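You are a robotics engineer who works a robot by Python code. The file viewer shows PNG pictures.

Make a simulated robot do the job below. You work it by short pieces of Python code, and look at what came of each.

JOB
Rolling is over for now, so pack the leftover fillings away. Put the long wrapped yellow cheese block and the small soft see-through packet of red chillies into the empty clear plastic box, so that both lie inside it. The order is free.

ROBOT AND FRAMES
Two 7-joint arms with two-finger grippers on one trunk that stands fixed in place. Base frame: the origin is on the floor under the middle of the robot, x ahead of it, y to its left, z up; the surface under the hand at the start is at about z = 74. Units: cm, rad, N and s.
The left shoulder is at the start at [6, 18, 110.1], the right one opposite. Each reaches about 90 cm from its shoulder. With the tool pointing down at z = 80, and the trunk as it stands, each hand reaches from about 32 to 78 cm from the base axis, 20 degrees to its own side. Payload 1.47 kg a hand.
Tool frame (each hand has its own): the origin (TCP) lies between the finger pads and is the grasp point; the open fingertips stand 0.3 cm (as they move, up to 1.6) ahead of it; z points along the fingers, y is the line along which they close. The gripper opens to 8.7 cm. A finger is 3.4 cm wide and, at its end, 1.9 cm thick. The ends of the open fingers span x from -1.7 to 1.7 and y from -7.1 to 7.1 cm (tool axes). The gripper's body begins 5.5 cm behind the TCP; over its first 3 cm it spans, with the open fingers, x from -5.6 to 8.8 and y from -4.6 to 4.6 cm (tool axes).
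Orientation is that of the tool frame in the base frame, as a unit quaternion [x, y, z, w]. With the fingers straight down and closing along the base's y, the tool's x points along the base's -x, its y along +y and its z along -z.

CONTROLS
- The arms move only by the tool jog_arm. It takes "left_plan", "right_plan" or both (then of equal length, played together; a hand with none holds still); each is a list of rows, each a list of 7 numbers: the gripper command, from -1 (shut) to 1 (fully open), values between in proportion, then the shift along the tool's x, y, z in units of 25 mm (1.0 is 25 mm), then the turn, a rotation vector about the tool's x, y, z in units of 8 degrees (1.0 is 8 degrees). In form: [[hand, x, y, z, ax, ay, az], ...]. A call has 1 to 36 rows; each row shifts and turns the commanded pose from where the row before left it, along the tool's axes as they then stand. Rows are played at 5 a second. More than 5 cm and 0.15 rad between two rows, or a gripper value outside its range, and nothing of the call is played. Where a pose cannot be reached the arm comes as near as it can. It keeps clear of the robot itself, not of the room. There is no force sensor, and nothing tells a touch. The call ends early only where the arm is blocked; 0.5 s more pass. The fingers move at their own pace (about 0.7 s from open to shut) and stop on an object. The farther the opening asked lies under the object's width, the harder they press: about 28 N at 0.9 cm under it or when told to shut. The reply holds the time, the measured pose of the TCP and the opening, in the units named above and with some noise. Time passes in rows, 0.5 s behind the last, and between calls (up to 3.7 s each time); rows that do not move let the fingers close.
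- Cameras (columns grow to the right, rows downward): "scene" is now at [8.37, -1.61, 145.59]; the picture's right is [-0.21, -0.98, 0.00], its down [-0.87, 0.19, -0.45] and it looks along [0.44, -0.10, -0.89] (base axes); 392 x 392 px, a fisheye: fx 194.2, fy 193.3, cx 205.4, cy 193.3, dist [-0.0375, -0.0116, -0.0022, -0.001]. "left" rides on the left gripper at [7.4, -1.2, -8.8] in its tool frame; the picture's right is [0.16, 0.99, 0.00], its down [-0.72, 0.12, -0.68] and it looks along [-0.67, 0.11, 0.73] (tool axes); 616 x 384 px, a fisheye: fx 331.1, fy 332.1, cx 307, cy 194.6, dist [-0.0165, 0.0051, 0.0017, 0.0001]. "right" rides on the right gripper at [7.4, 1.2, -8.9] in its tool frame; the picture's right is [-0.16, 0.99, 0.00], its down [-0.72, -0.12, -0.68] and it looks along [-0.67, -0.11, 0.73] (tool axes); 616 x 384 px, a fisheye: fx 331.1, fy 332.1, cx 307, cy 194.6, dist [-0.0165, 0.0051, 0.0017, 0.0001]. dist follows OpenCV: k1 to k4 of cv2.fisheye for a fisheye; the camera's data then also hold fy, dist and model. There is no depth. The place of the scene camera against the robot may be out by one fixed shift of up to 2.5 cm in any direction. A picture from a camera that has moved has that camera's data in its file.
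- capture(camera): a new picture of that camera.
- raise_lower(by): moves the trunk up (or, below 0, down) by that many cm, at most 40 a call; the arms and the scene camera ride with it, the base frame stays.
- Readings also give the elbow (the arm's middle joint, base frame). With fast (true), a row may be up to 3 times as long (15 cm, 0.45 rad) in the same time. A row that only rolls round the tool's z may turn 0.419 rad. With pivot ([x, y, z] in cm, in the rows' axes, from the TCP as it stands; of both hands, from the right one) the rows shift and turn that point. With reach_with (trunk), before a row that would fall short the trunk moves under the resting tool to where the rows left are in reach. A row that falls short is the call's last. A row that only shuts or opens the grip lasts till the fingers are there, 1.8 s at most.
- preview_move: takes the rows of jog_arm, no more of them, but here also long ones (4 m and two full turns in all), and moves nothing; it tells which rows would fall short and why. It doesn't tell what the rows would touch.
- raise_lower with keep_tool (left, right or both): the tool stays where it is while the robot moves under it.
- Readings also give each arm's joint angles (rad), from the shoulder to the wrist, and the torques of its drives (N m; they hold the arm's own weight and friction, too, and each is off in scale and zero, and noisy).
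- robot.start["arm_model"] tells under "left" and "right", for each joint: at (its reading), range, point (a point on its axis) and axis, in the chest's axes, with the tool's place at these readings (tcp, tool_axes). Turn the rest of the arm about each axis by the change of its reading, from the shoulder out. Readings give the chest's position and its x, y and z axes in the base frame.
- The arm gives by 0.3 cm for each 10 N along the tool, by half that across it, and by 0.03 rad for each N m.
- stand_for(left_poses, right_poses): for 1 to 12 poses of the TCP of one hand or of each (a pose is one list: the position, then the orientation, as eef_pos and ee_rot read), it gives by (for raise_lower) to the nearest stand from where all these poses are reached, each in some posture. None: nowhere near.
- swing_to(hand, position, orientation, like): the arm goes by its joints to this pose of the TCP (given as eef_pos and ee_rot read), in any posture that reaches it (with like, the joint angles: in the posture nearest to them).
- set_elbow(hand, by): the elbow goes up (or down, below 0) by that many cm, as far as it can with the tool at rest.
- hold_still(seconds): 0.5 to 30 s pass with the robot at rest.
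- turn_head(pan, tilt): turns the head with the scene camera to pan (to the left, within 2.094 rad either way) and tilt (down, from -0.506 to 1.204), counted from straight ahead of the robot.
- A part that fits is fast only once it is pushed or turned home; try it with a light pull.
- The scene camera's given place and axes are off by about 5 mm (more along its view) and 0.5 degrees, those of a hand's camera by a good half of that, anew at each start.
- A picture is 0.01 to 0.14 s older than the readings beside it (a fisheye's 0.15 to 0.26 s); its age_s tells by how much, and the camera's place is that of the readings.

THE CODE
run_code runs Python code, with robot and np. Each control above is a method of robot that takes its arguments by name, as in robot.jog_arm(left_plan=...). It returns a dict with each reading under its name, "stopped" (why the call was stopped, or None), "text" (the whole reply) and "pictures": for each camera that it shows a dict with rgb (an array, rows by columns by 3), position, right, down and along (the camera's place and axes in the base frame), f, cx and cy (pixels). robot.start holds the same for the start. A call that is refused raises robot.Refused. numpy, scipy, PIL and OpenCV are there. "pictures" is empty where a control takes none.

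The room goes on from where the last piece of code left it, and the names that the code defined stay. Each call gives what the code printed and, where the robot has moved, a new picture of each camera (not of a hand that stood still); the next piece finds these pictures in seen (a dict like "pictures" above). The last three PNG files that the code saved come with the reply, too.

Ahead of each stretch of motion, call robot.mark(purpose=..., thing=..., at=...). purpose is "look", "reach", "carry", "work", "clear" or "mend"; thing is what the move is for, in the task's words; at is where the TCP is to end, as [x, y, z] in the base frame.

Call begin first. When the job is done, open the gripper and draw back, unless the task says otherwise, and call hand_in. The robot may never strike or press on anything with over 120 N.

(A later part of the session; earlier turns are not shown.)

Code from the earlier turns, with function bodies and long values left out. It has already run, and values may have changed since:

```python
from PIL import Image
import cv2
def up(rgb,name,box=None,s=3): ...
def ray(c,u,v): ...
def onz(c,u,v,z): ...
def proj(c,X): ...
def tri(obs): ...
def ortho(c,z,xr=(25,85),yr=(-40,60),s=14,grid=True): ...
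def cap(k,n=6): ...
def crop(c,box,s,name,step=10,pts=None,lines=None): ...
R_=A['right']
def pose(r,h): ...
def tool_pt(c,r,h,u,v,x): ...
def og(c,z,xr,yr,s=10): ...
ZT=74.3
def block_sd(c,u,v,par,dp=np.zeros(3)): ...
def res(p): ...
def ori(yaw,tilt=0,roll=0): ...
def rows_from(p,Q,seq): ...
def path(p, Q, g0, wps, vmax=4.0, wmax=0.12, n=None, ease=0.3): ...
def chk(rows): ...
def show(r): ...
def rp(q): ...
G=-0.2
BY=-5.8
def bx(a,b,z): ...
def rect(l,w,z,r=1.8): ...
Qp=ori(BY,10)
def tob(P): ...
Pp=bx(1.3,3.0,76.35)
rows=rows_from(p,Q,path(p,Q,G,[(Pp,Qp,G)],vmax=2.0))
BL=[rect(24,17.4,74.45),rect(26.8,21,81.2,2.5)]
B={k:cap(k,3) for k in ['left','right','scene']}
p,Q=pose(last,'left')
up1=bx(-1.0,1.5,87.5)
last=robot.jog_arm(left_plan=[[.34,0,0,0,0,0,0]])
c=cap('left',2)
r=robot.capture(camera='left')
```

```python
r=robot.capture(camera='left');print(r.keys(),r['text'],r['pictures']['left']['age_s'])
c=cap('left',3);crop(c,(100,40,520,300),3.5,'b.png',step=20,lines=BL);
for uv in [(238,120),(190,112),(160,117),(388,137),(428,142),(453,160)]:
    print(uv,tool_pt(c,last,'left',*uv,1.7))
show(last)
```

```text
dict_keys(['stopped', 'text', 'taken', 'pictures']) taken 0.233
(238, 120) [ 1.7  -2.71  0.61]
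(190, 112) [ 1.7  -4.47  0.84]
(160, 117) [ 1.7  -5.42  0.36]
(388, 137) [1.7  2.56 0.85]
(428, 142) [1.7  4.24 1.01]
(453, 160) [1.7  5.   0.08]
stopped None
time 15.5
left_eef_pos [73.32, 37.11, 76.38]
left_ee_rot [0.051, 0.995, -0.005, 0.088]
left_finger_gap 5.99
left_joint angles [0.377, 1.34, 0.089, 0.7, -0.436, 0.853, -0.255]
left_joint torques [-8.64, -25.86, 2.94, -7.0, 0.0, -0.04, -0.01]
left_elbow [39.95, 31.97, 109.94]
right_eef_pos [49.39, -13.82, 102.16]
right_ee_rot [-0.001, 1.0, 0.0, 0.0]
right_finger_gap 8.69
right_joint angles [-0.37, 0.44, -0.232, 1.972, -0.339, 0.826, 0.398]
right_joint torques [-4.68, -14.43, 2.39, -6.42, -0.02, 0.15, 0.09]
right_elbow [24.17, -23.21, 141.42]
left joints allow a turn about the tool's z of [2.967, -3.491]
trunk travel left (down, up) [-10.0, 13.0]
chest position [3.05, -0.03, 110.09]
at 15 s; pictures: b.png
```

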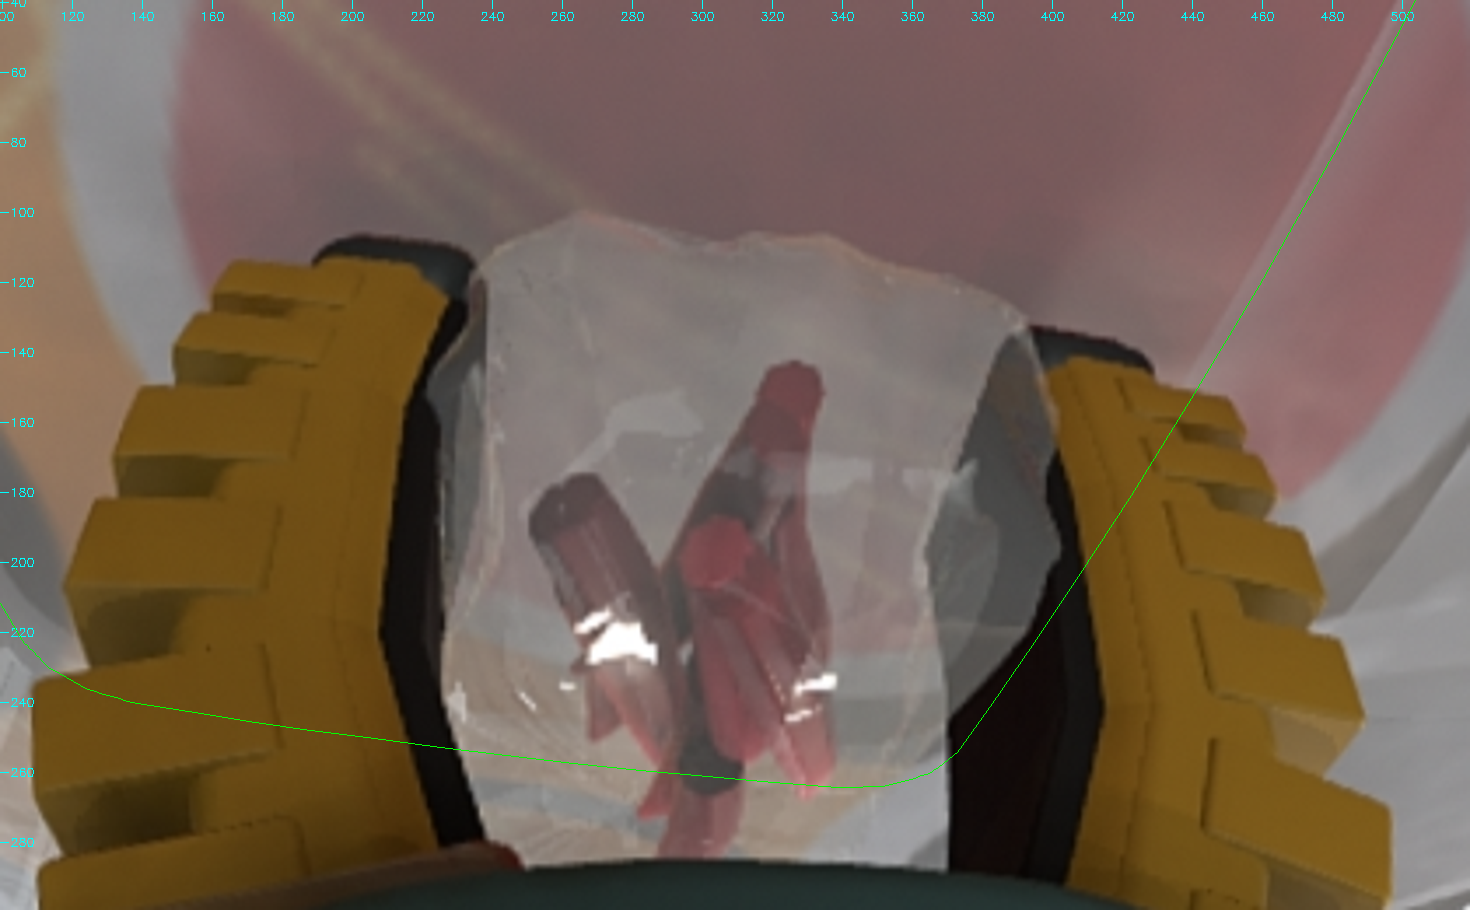

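```python
p,Q=pose(last,'left')
up1=bx(-1.2,2.0,86.5)
seq=[(bx(1.35,3.15,76.9),Q,.40),(bx(1.2,3.05,78.0),Q,.42),(bx(.9,3.0,79.7),Q,.44),(bx(.4,2.9,81.8),Q,.48),(bx(-.2,2.6,83.9),Q,.55),(bx(-.8,2.25,85.6),Q,.6),(up1,Q,.65)]
rows=rows_from(p,Q,seq);chk(rows)
robot.mark(purpose='clear',thing='packet of red chillies',at=[float(x) for x in up1])
last=robot.jog_arm(left_plan=rows);show(last)
B={k:cap(k,3) for k in ['left','right','scene']}
crop(B['left'],(0,0,616,384),2.5,'a.png',step=20,lines=BL)
Image.fromarray(ortho(B['left'],76.2,(62,88),(22,47),32)).save('b.png')
```

```text
7 rows, max step 2.204540768504863 max turn 0.0
stopped None
time 17.3
left_eef_pos [70.51, 35.86, 86.53]
left_ee_rot [0.051, 0.995, -0.003, 0.089]
left_finger_gap 7.22
left_joint angles [0.342, 1.025, 0.089, 1.084, -0.469, 0.81, -0.15]
left_joint torques [-7.37, -25.05, 3.88, -6.48, 0.04, -0.13, -0.05]
left_elbow [37.1, 33.33, 121.08]
right_eef_pos [49.38, -13.82, 102.17]
right_ee_rot [-0.001, 1.0, 0.0, 0.0]
right_finger_gap 8.69
right_joint angles [-0.37, 0.44, -0.232, 1.972, -0.339, 0.826, 0.398]
right_joint torques [-4.92, -14.57, 2.47, -6.24, -0.04, 0.07, 0.09]
right_elbow [24.17, -23.21, 141.42]
left joints allow a turn about the tool's z of [3.142, -3.84]
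trunk travel left (down, up) [-10.0, 13.0]
chest position [3.04, -0.03, 110.1]
at 17 s; pictures: scene, left, a.png, b.png
```

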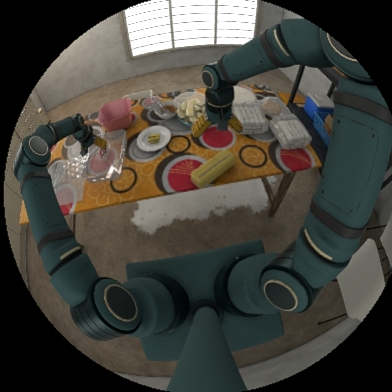

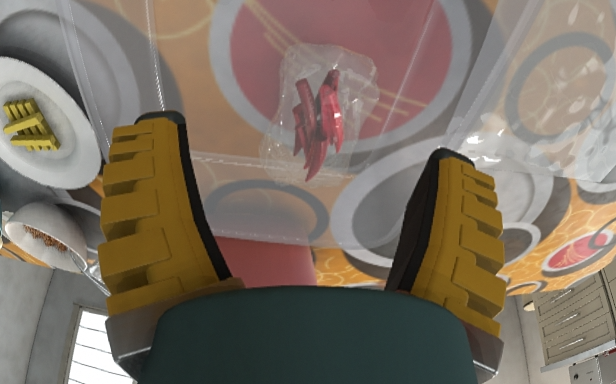

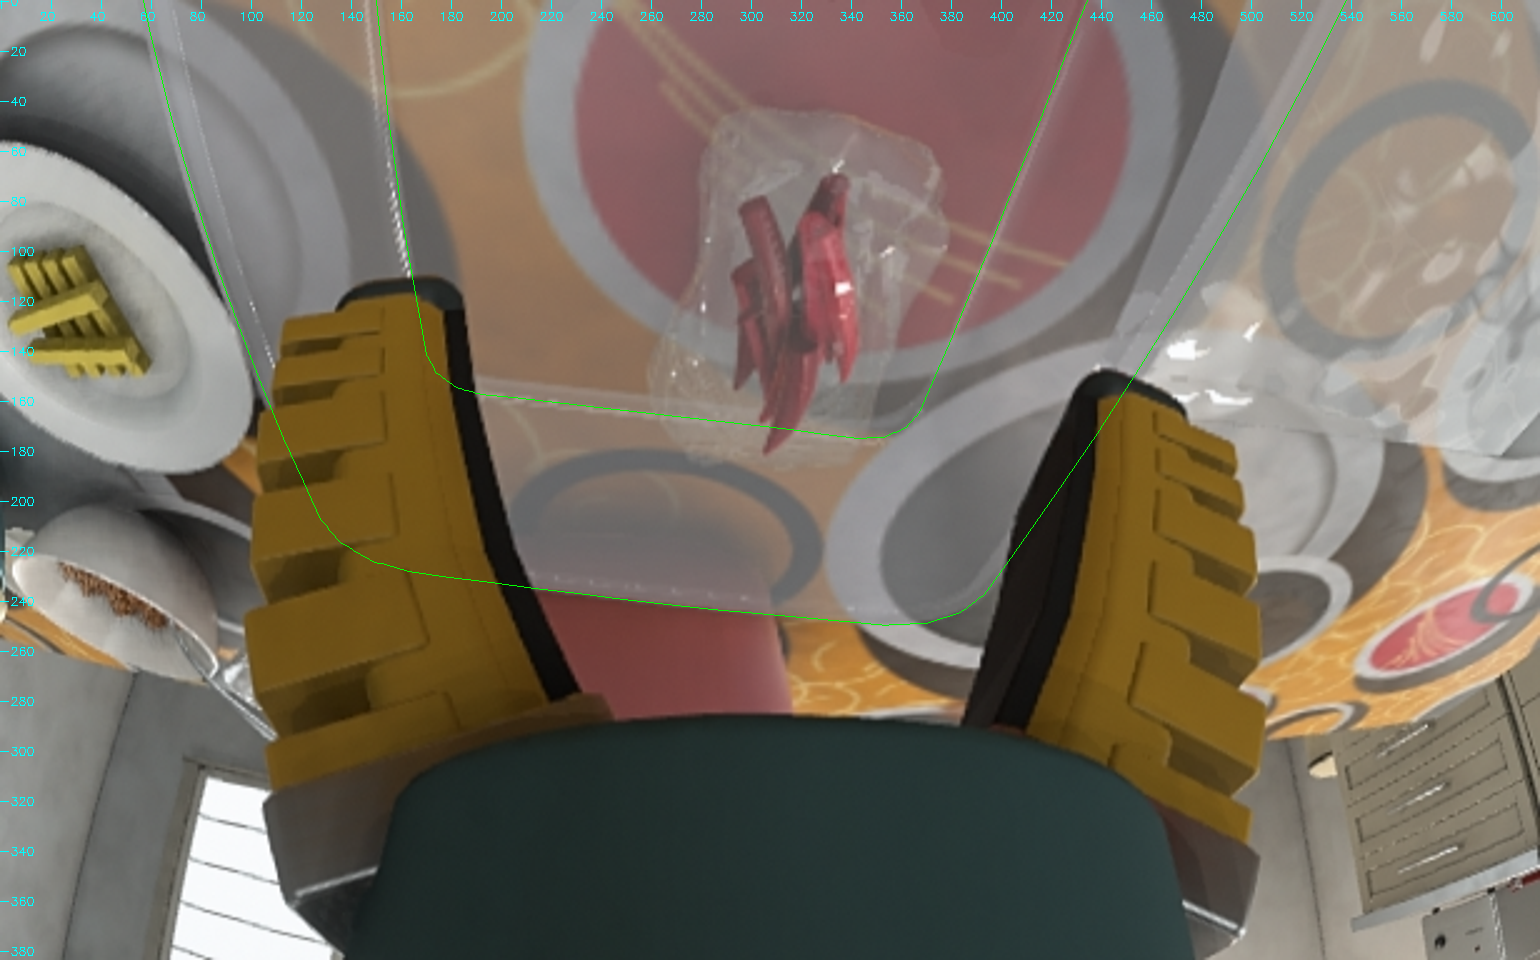

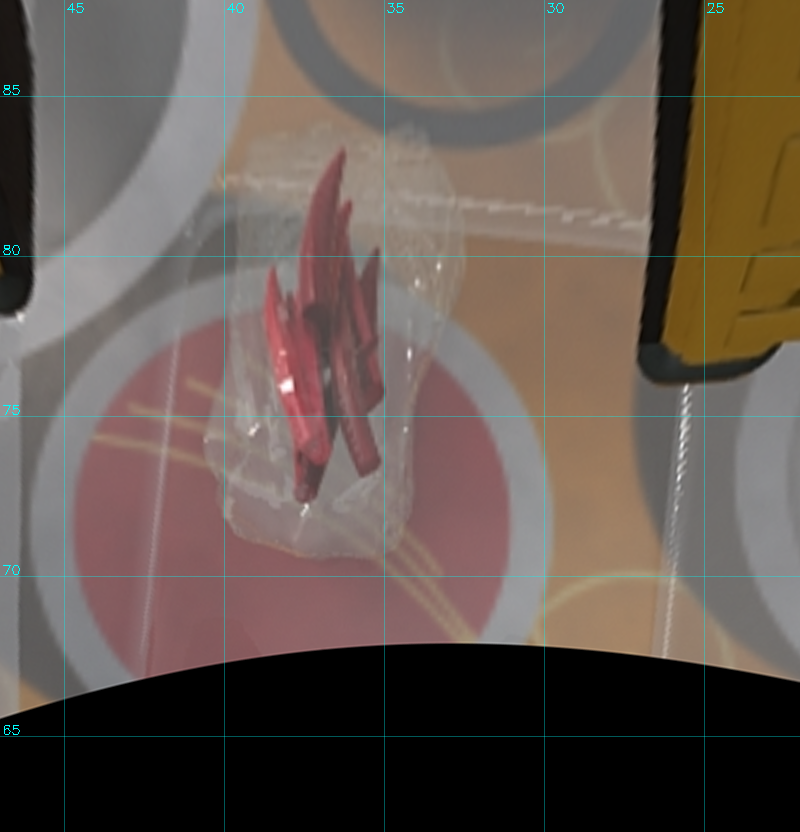

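```python
p,Q=pose(last,'left');pr,Qr=pose(last,'right')
Qc=ori(-61,0); Pc=np.array([52.6,-14.6,79.0]); pre=Pc+[0,0,9.5]
sl=path(p,Q,.65,[(np.array([65.5,22,89.5]),ori(-20,7.5),1),(pre,Qc,1)],vmax=3.9)
sr=path(pr,Qr,1,[(np.array([41,-36,103]),Qr,1)],vmax=3.5)
rl=rows_from(p,Q,sl); rr=rows_from(pr,Qr,sr); rr+= [[1,0,0,0,0,0,0]]*(len(rl)-len(rr));chk(rl);chk(rr)
t=robot.preview_move(left_plan=rl,right_plan=rr)['text'];print(t)
if t.startswith('every row'):
    robot.mark(purpose='reach',thing='wrapped yellow cheese block',at=[float(x) for x in pre])
    last=robot.jog_arm(left_plan=rl,right_plan=rr);show(last)
    B={k:cap(k,3) for k in ['left','right','scene']}
    def cheese_lines(x,y,a,z0=ZT,l=20.1,w=6.45,h=6.35):
        u=np.array([np.cos(a),np.sin(a),0]);v=np.array([-u[1],u[0],0])
        return [[np.array([x,y,z])+sa*l/2*u+sb*w/2*v for sa,sb in [(1,1),(1,-1),(-1,-1),(-1,1),(1,1)]] for z in (z0,z0+h)]
    crop(B['left'],(0,0,616,384),2.5,'a.png',step=20,lines=cheese_lines(52.6,-14.6,np.radians(-61)))
    Image.fromarray(ortho(B['left'],80.0,(42,66),(-28,-2),32)).save('b.png')
```

```text
18 rows, max step 3.8247100360396087 max turn 0.07137366955738408
18 rows, max step 3.3502581195156673 max turn 0.0
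every row is in reach
stopped None
time 21.2
left_eef_pos [52.62, -14.7, 88.72]
left_ee_rot [0.507, 0.862, -0.001, 0.0]
left_finger_gap 8.67
left_joint angles [-0.415, 1.117, 0.236, 1.473, -0.682, 0.887, 0.0]
left_joint torques [-6.2, -21.93, 5.16, -5.54, 0.05, 0.13, 0.0]
left_elbow [36.84, 8.56, 127.17]
right_eef_pos [40.68, -35.95, 103.06]
right_ee_rot [-0.001, 1.0, 0.0, 0.0]
right_finger_gap 8.69
right_joint angles [-0.023, 0.136, -0.401, 2.114, -0.38, 0.808, -0.12]
right_joint torques [-3.3, -10.42, 2.89, -6.74, 0.04, 0.06, -0.03]
right_elbow [14.53, -31.24, 142.82]
left joints allow a turn about the tool's z of [3.316, -4.014]
right joints allow a turn about the tool's z of [4.363, -2.967]
trunk travel left (down, up) [-10.0, 13.0]
chest position [3.03, -0.06, 110.12]
at 21 s; pictures: scene, right, left, a.png, b.png
```

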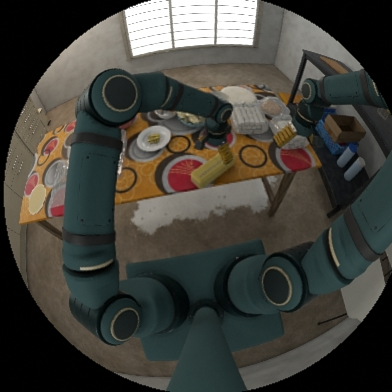

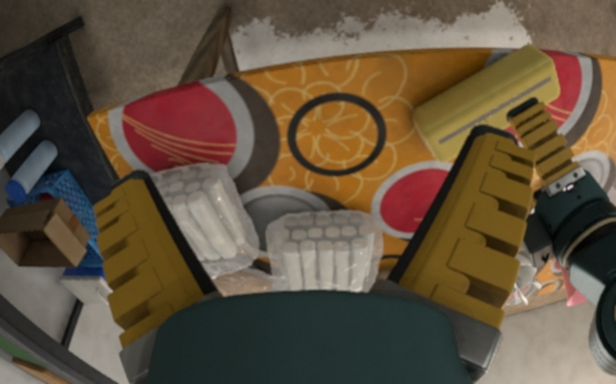

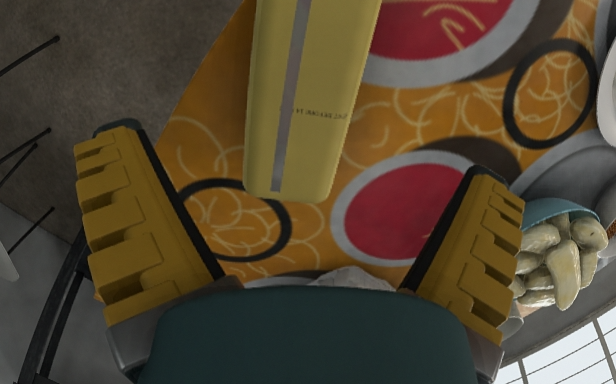

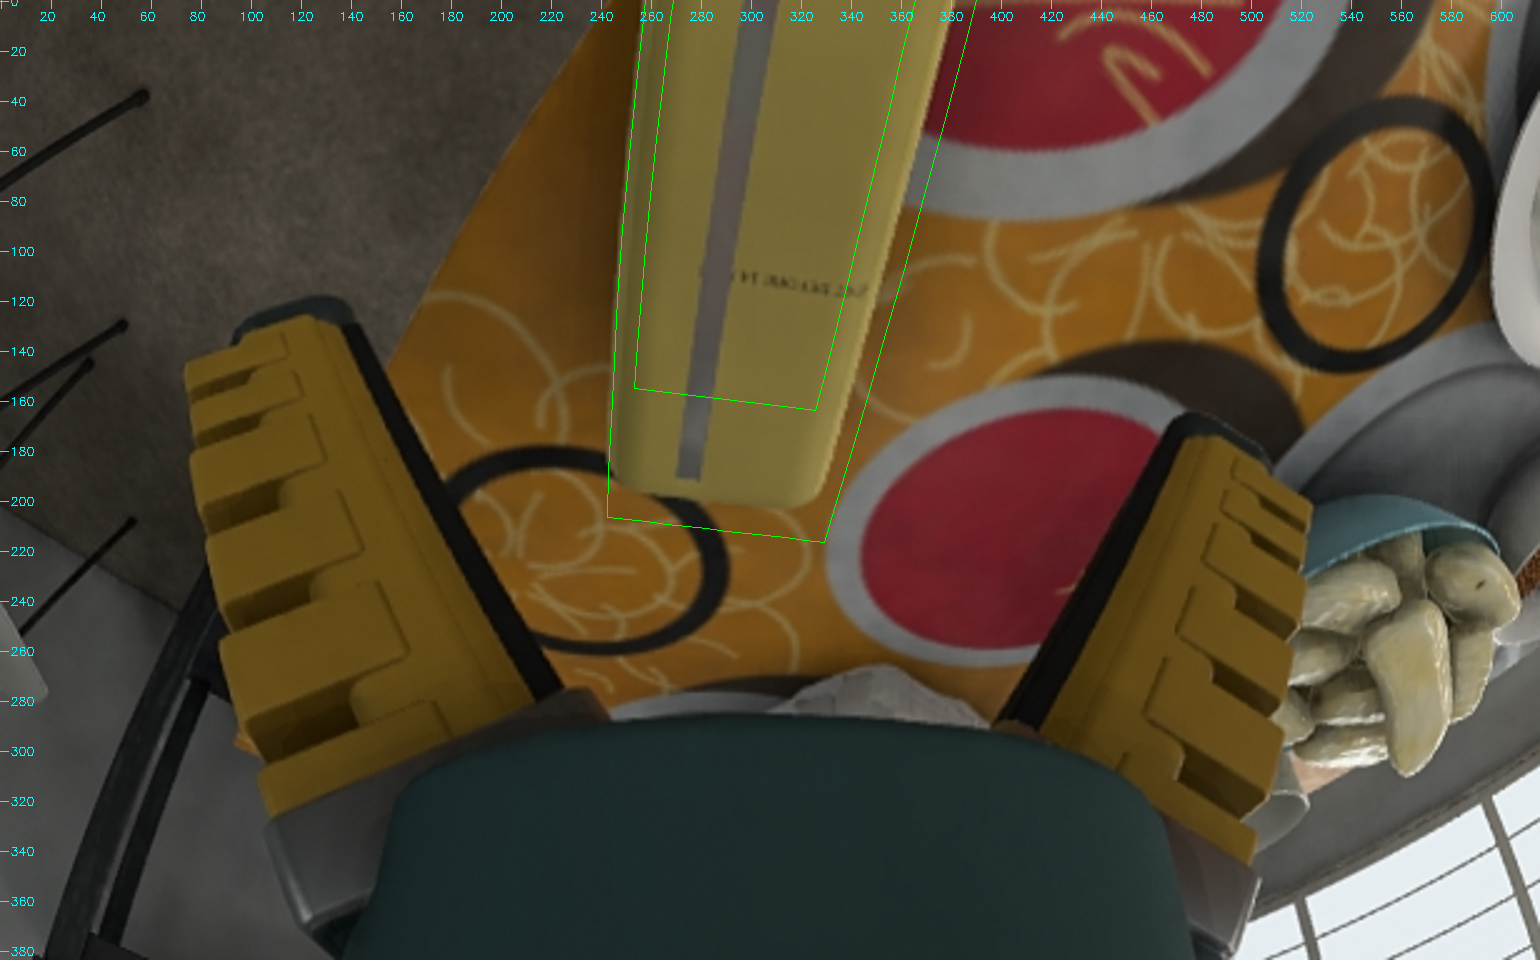

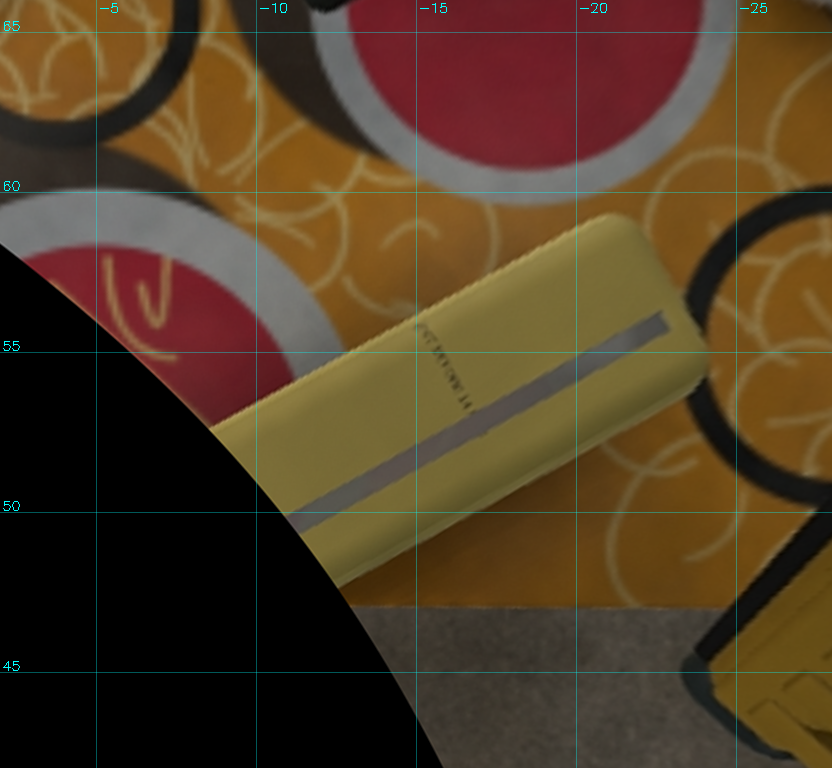

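```python
L4=B['left'];R4=B['right']
def edgepts(c,seed,step=14):
    hsv=cv2.cvtColor(cv2.GaussianBlur(c['rgb'],(0,0),.7),cv2.COLOR_RGB2HSV)
    m=((hsv[...,0]>=22)&(hsv[...,0]<=32)&(hsv[...,1]>90)&(hsv[...,1]<190)).astype(np.uint8)
    m=cv2.morphologyEx(m,cv2.MORPH_OPEN,np.ones((5,5)))
    m=cv2.morphologyEx(m,cv2.MORPH_CLOSE,np.ones((17,17)))
    n,lab=cv2.connectedComponents(m); m=(lab==lab[seed[1],seed[0]]).astype(np.uint8)
    return max(cv2.findContours(m,cv2.RETR_EXTERNAL,cv2.CHAIN_APPROX_NONE)[0],key=len)[::step,0]
e=[q for q in edgepts(L4,(330,80)) if q[1]>2]
im=crop(L4,(220,0,400,220),5,'a.png')
for q in e: cv2.circle(im,(int((q[0]-220+.5)*5),int((q[1]+.5)*5)),3,(255,0,0),1)
Image.fromarray(im).save('a.png')
crop(R4,(400,30,580,180),6,'b.png');
print(tri([(L4,275,191),(R4,439.5,142),(R_,236.5,105)]))
```

```text
(array([ 56.08, -22.38,  80.54]), [array([3.3, 2.7]), array([ 0.5, -1.4]), array([-1.1, -1. ])])
at 21 s; pictures: a.png, b.png
```

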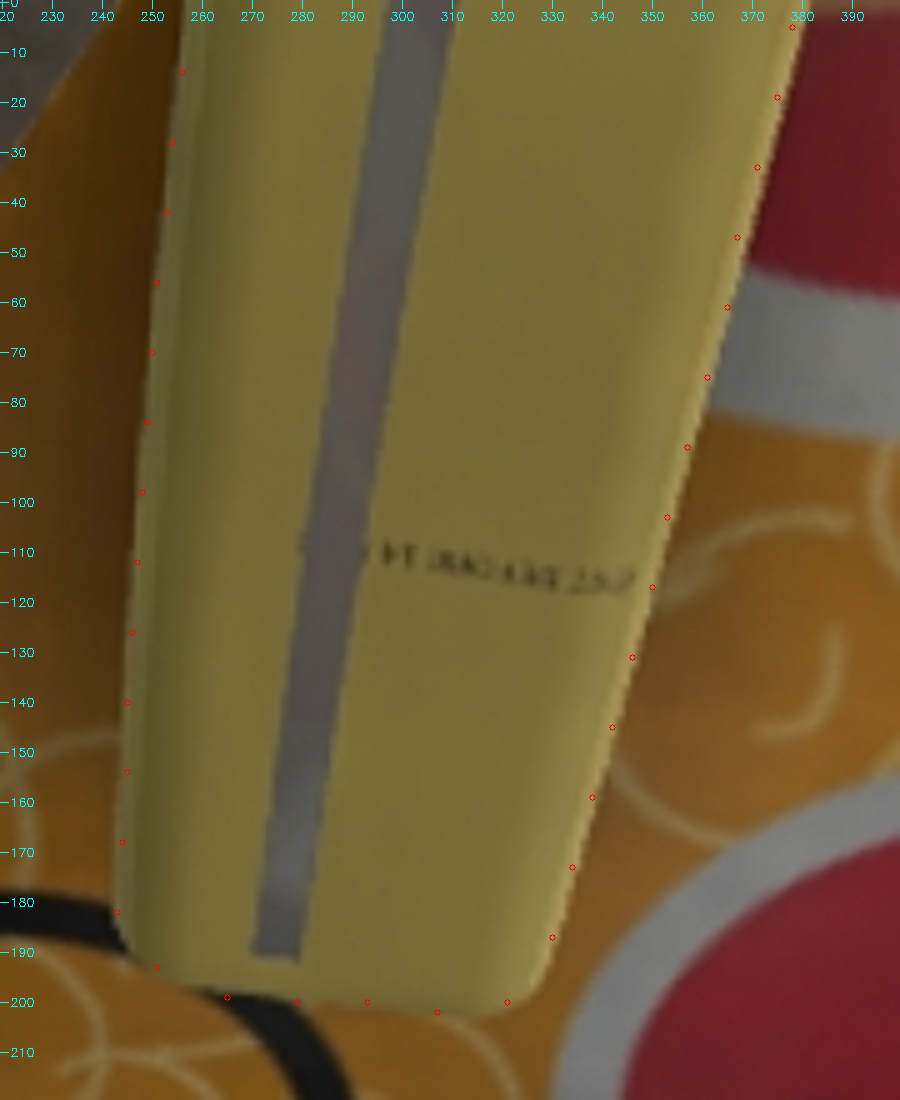

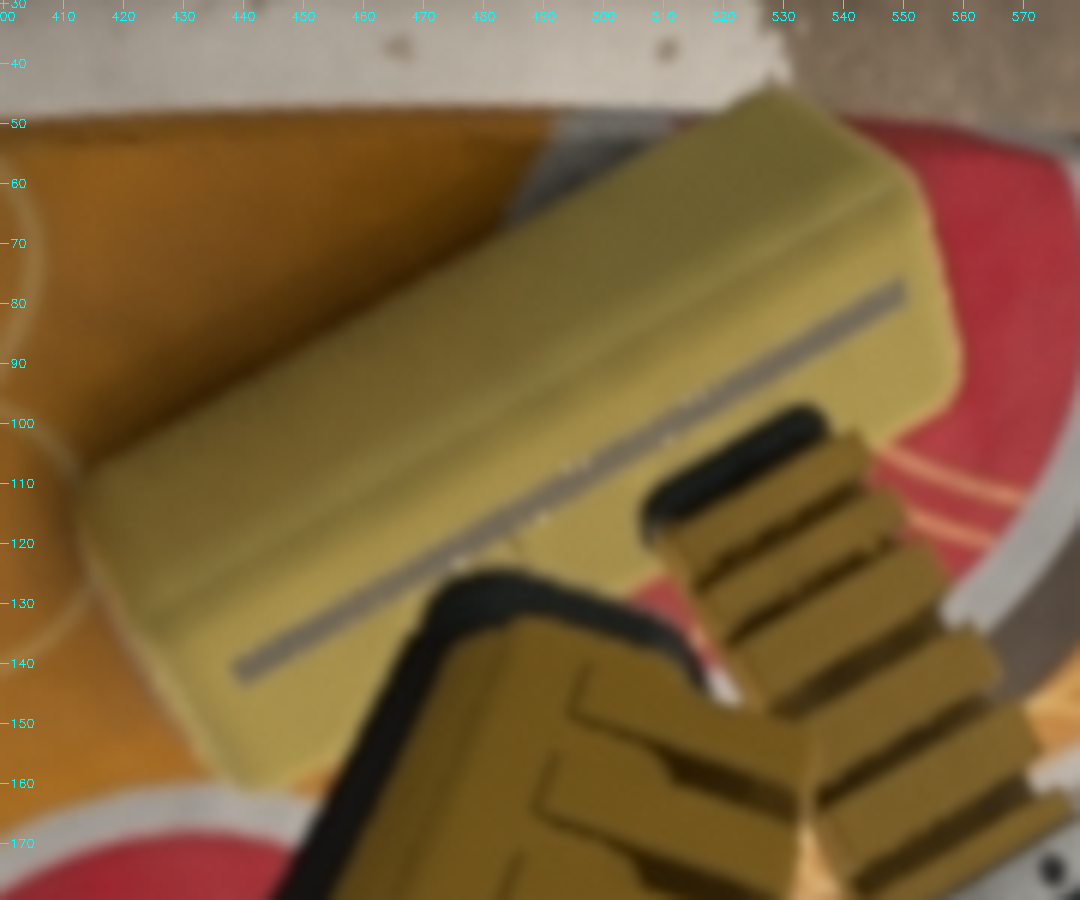

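```python
p,Q=pose(last,'left')
Pc=np.array([52.52,-14.65,78.6]);Qc=ori(-61.1,0)
rows=rows_from(p,Q,path(p,Q,1,[(Pc,Qc,1)],vmax=2.2));chk(rows)
robot.mark(purpose='reach',thing='wrapped yellow cheese block',at=[float(x) for x in Pc])
last=robot.jog_arm(left_plan=rows+[[1,0,0,0,0,0,0],[-1,0,0,0,0,0,0]]);show(last)
B={k:cap(k,3) for k in ['left','right','scene']}
crop(B['left'],(0,0,616,384),2.5,'a.png',step=20)
crop(B['right'],(400,30,616,220),6,'b.png');
```

```text
6 rows, max step 2.09874557905078 max turn 0.0007562358454513582
stopped None
time 23.9
left_eef_pos [52.6, -14.53, 78.59]
left_ee_rot [0.507, 0.862, 0.0, 0.0]
left_finger_gap 7.08
left_joint angles [-0.405, 1.304, 0.161, 1.415, -0.735, 0.735, 0.026]
left_joint torques [-7.3, -23.09, 5.53, -4.59, 0.2, 0.45, -0.06]
left_elbow [38.91, 5.97, 120.87]
right_eef_pos [40.71, -35.94, 103.05]
right_ee_rot [-0.001, 1.0, 0.0, 0.0]
right_finger_gap 8.69
right_joint angles [-0.023, 0.136, -0.401, 2.114, -0.38, 0.81, -0.12]
right_joint torques [-3.24, -10.65, 2.76, -6.37, -0.03, 0.1, 0.0]
right_elbow [14.53, -31.24, 142.82]
left joints allow a turn about the tool's z of [3.142, -4.014]
trunk travel left (down, up) [-10.0, 13.0]
chest position [3.05, -0.05, 110.12]
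at 24 s; pictures: scene, left, a.png, b.png
```

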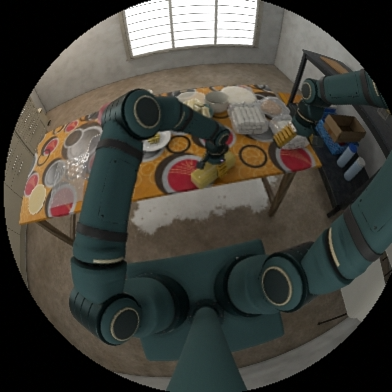

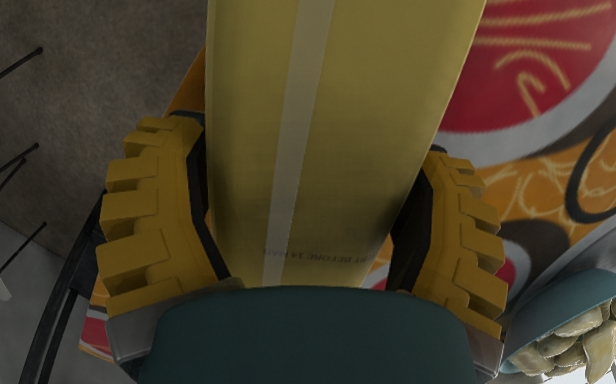

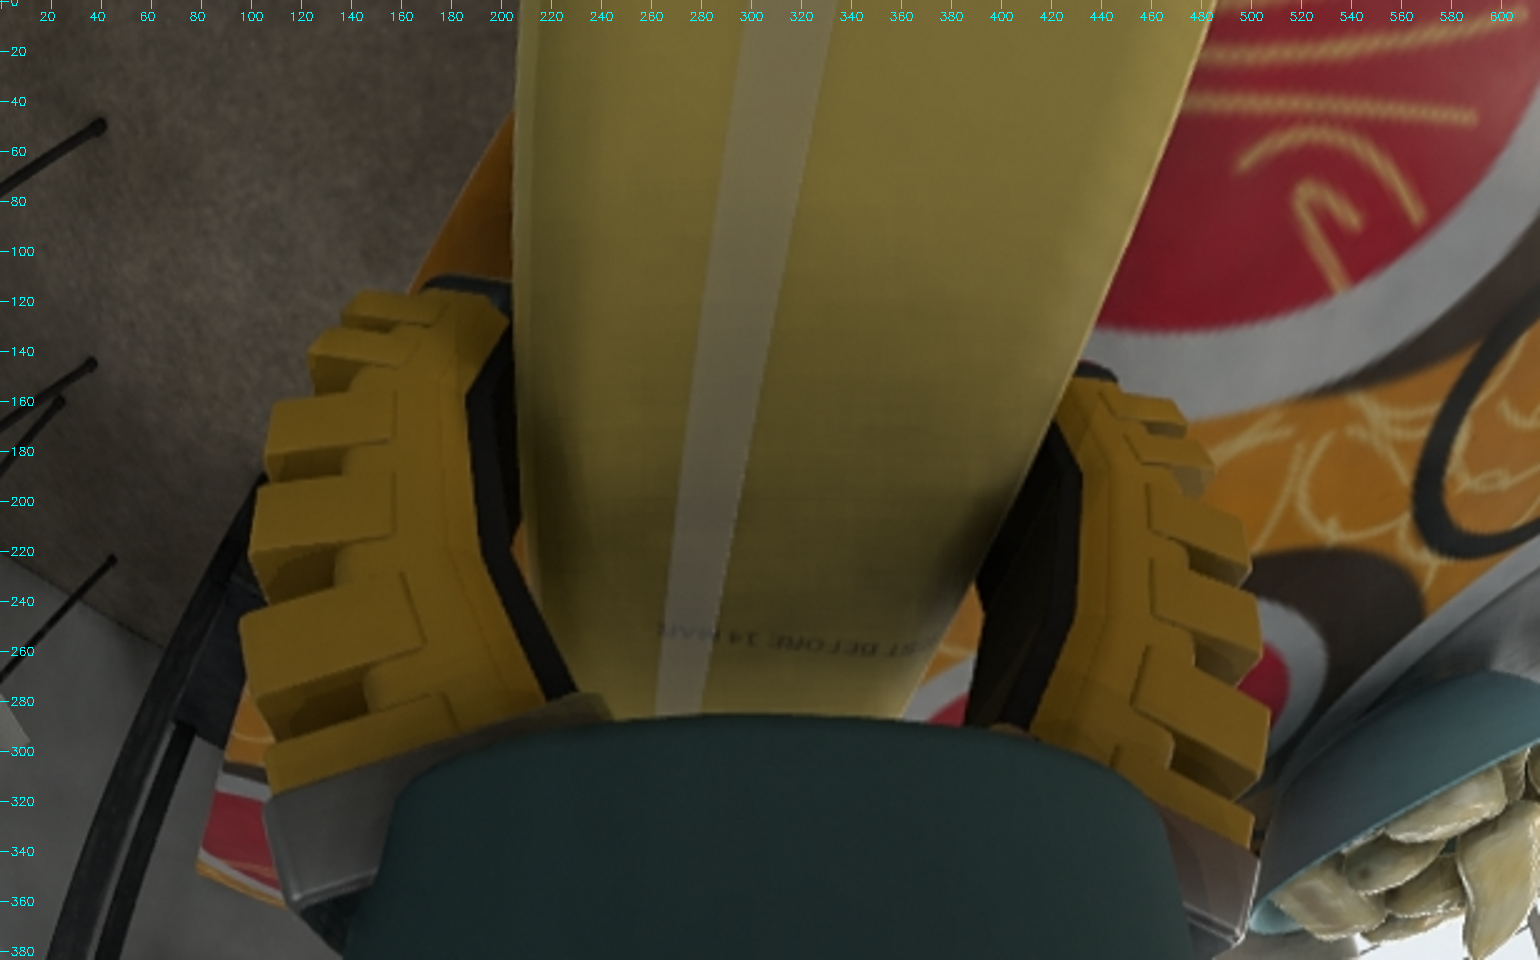

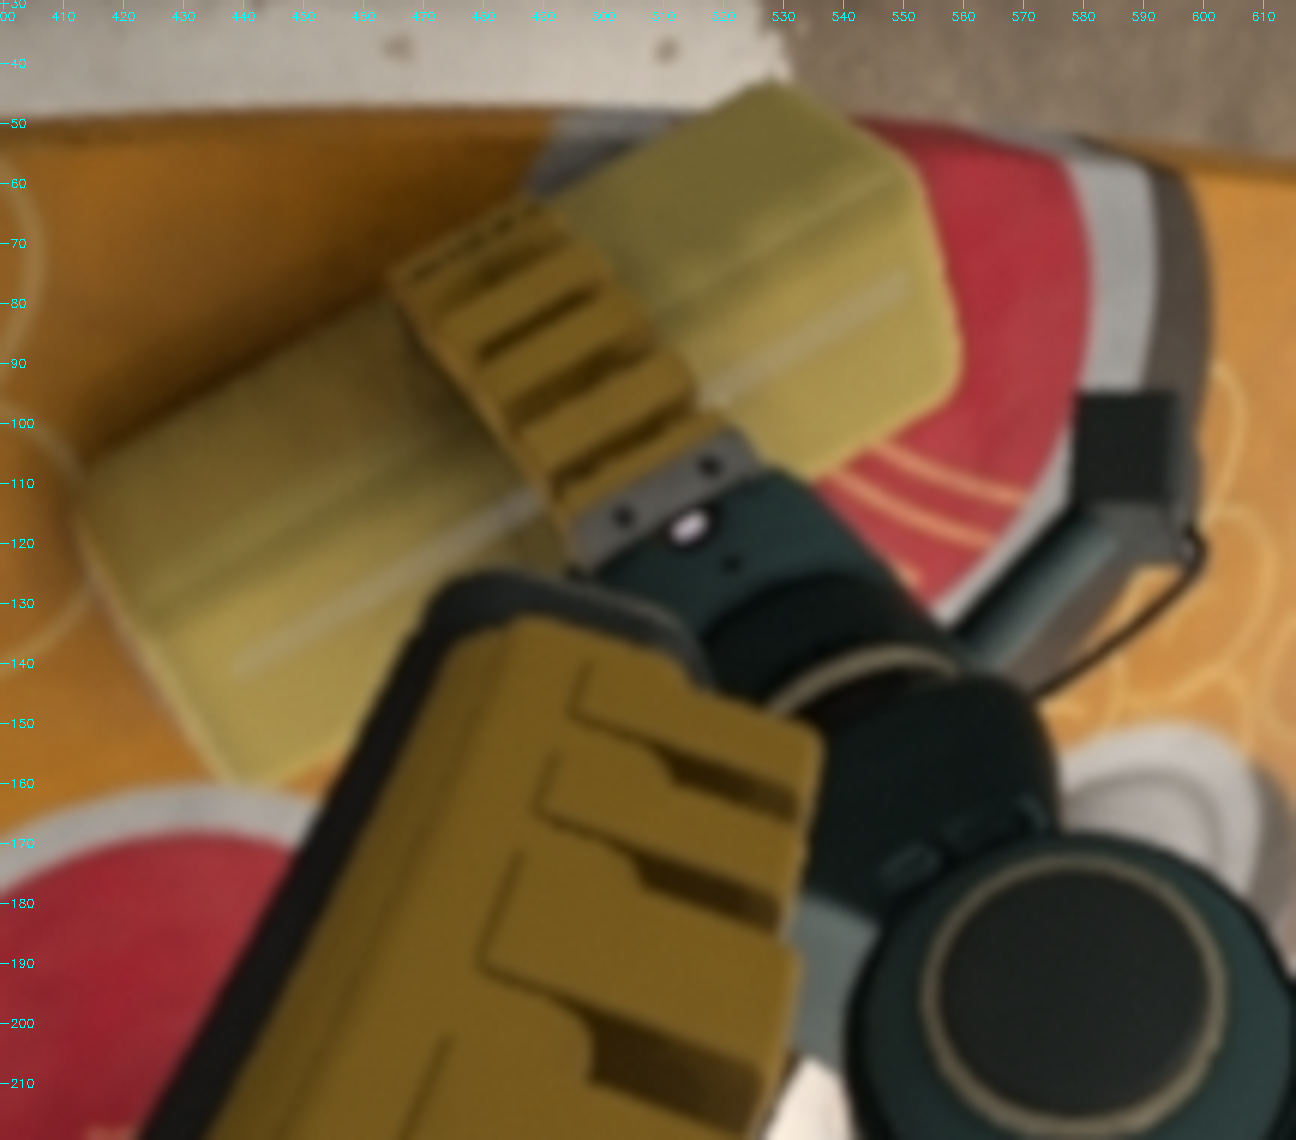

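```python
Lg=B['left'];lastg=last
for uv in [(170,114),(138,120),(123,140),(107,163),(100,215),(445,150),(471,162),(485,183),(499,212)]:
    print(uv,tool_pt(Lg,last,'left',*uv,1.7))
p,Q=pose(last,'left')
tgt=p+[.3,.3,6]
rows=rows_from(p,Q,path(p,Q,-1,[(tgt,Q,-1)],vmax=1.6));chk(rows)
robot.mark(purpose='carry',thing='wrapped yellow cheese block',at=[float(x) for x in tgt])
last=robot.jog_arm(left_plan=rows);show(last)
B={k:cap(k,3) for k in ['left','right','scene']}
Image.fromarray(np.vstack([Lg['rgb'],B['left']['rgb']])).resize((924,1152)).save('a.png')
p,Q=pose(last,'left')
crop(B['right'],(400,30,616,220),6,'b.png',lines=cheese_lines(p[0],p[1],np.radians(-61),p[2]-4.3));
```

```text
(170, 114) [ 1.7  -5.02  0.61]
(138, 120) [ 1.7  -6.02  0.08]
(123, 140) [ 1.7  -6.03 -1.12]
(107, 163) [ 1.7  -6.03 -2.26]
(100, 215) [ 1.7  -5.32 -4.16]
(445, 150) [1.7  4.85 0.7 ]
(471, 162) [1.7  5.85 0.23]
(485, 183) [ 1.7   5.96 -0.94]
(499, 212) [ 1.7   5.89 -2.36]
5 rows, max step 1.5163818395115278 max turn 0.0
stopped None
time 25.4
left_eef_pos [53.0, -14.13, 84.36]
left_ee_rot [0.507, 0.862, 0.0, 0.0]
left_finger_gap 7.08
left_joint angles [-0.391, 1.187, 0.222, 1.461, -0.726, 0.829, 0.017]
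left_joint torques [-7.73, -27.55, 6.73, -7.13, 0.05, 0.23, -0.1]
left_elbow [38.01, 8.05, 124.27]
right_eef_pos [40.73, -35.95, 103.04]
right_ee_rot [-0.001, 1.0, 0.0, 0.0]
right_finger_gap 8.69
right_joint angles [-0.024, 0.131, -0.4, 2.112, -0.38, 0.817, -0.12]
right_joint torques [-3.24, -10.3, 2.67, -6.46, -0.04, 0.08, 0.03]
right_elbow [14.25, -31.5, 142.98]
left joints allow a turn about the tool's z of [3.142, -4.189]
trunk travel left (down, up) [-10.0, 13.0]
chest position [3.12, -0.04, 109.86]
at 25 s; pictures: scene, left, a.png, b.png
```

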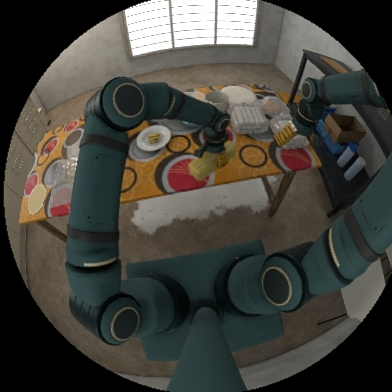

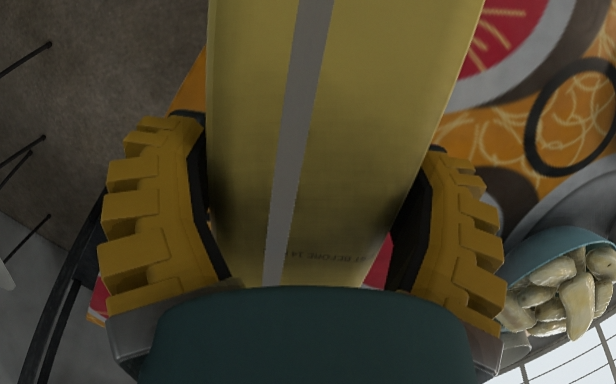

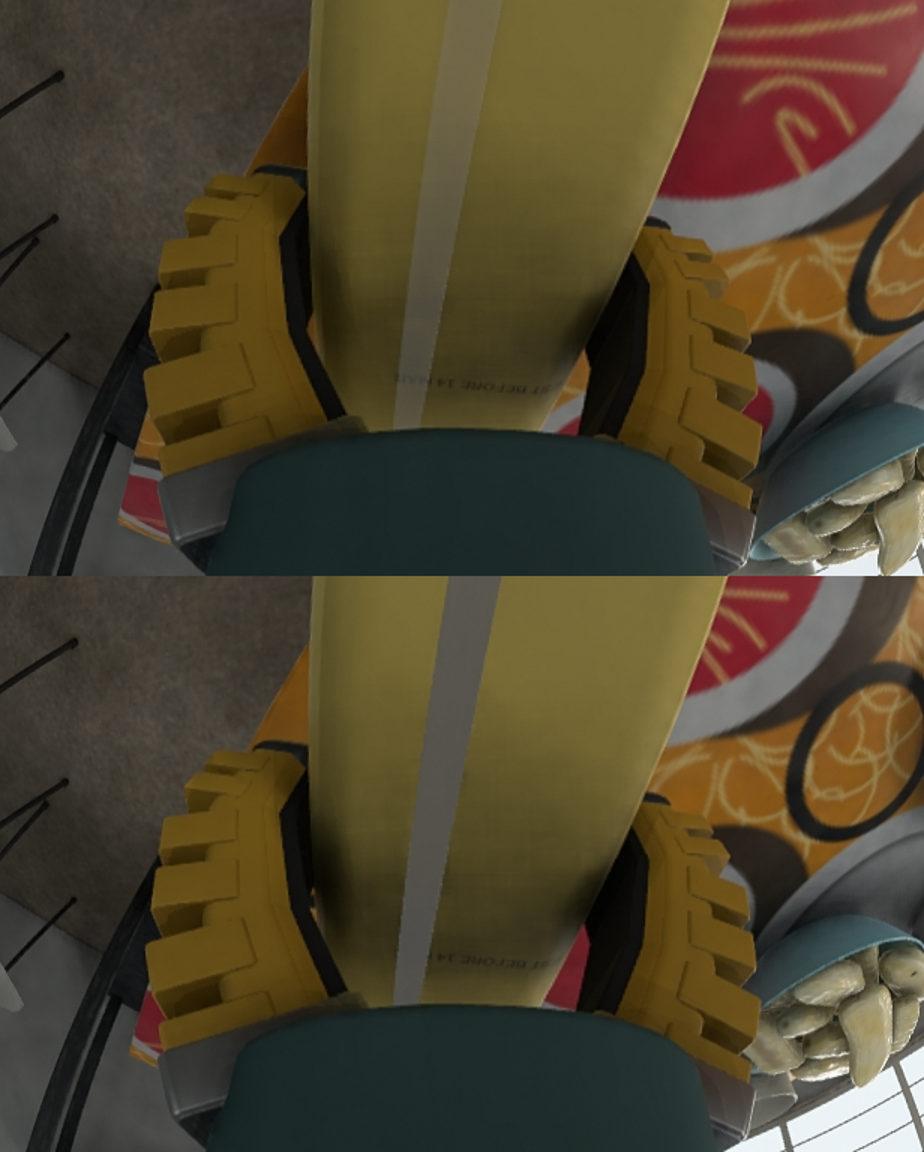

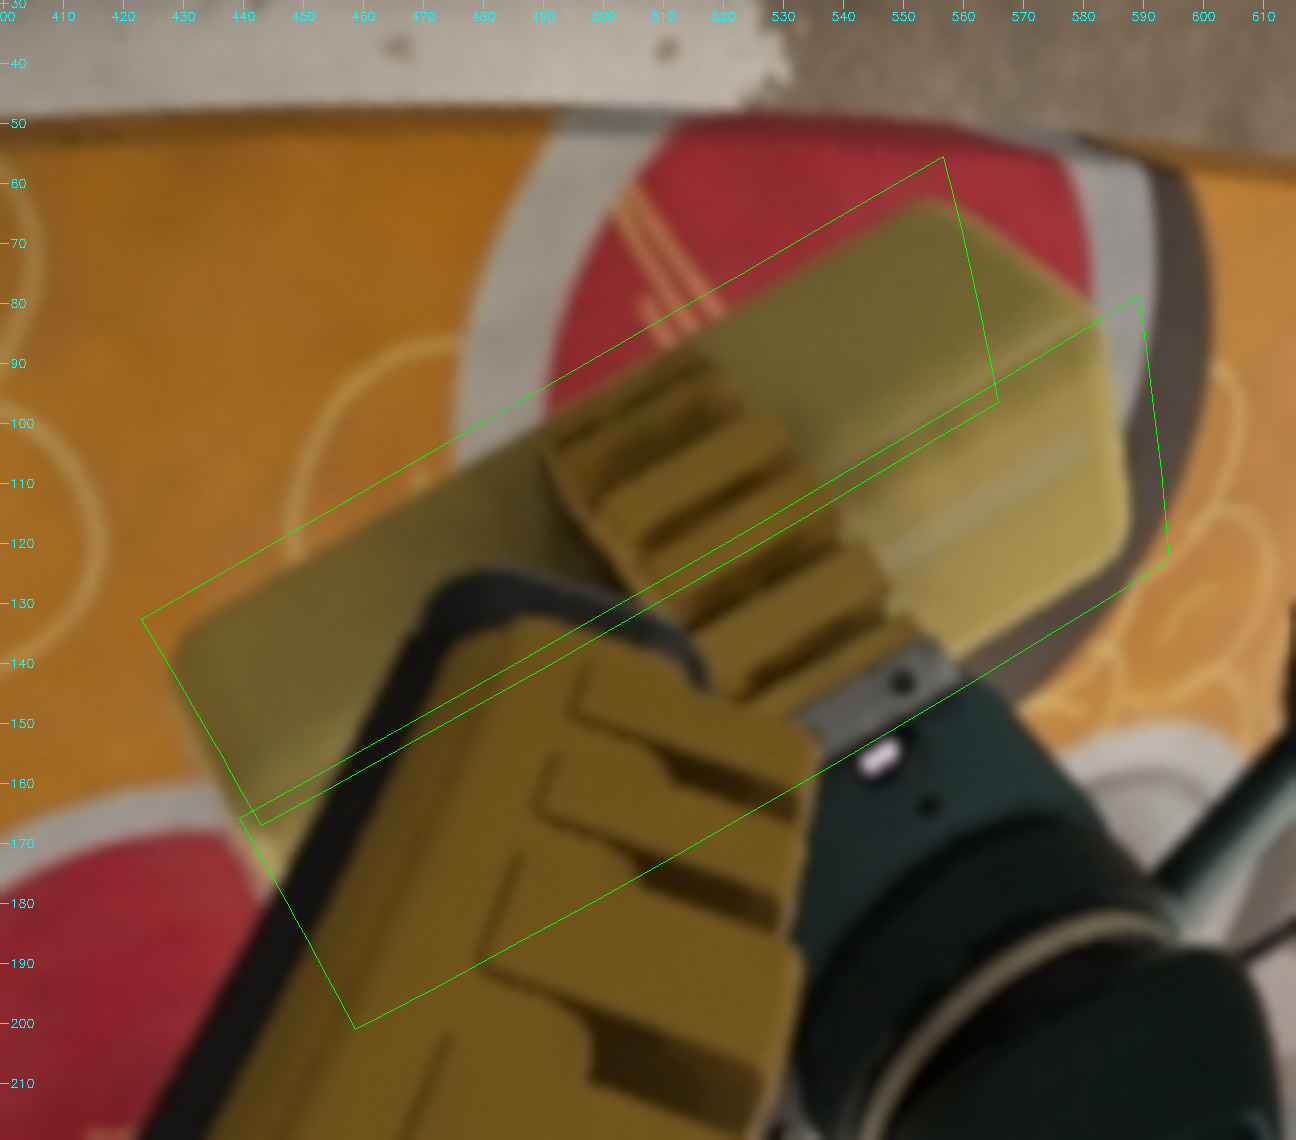

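```python
p,Q=pose(last,'left')
Qd=ori(BY-4,0); Pd=bx(-.9,-3.2,78.85); over=Pd+[0,0,9]
sl=path(p,Q,-1,[(np.array([56,-7,88]),ori(-52,0),-1),(np.array([66,18,89.3]),ori(-22,0),-1),(over,Qd,-1)],vmax=3.1)
rows=rows_from(p,Q,sl);chk(rows)
t=robot.preview_move(left_plan=rows)['text'];print(t,over)
print(robot.preview_move(left_plan=rows+rows_from(over,Qd,[(Pd,Qd,-1)]))['text'])
if t.startswith('every row'):
    robot.mark(purpose='carry',thing='wrapped yellow cheese block',at=[float(x) for x in over])
    last=robot.jog_arm(left_plan=rows);show(last)
    B={k:cap(k,3) for k in ['left','right','scene']}
    p,Q=pose(last,'left');print(tob(p))
    crop(B['left'],(0,0,616,384),2.5,'a.png',step=20,lines=BL+cheese_lines(p[0],p[1],np.radians(BY-4),74.5)[:1])
    crop(B['scene'],(60,100,200,200),9,'b.png',lines=BL);
```

```text
21 rows, max step 3.0426659230000457 max turn 0.05804480845110437
every row is in reach [70.38 30.91 87.85]
every row is in reach
stopped None
time 30.4
left_eef_pos [70.34, 31.15, 88.05]
left_ee_rot [0.088, 0.996, 0.001, -0.002]
left_finger_gap 7.08
left_joint angles [0.227, 1.084, 0.059, 0.953, -0.456, 1.08, -0.162]
left_joint torques [-10.3, -30.96, 4.49, -9.11, -0.05, 0.12, -0.03]
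left_elbow [39.19, 29.38, 120.4]
right_eef_pos [40.72, -36.07, 103.15]
right_ee_rot [-0.001, 1.0, 0.0, 0.0]
right_finger_gap 8.69
right_joint angles [-0.024, 0.131, -0.4, 2.112, -0.38, 0.817, -0.12]
right_joint torques [-3.37, -10.2, 2.51, -6.43, 0.0, 0.07, 0.02]
right_elbow [14.25, -31.5, 142.98]
left joints allow a turn about the tool's z of [2.967, -3.665]
trunk travel left (down, up) [-10.0, 13.0]
chest position [3.14, 0.01, 109.86]
[-0.97 -2.96 88.05]
at 30 s; pictures: scene, left, a.png, b.png
```

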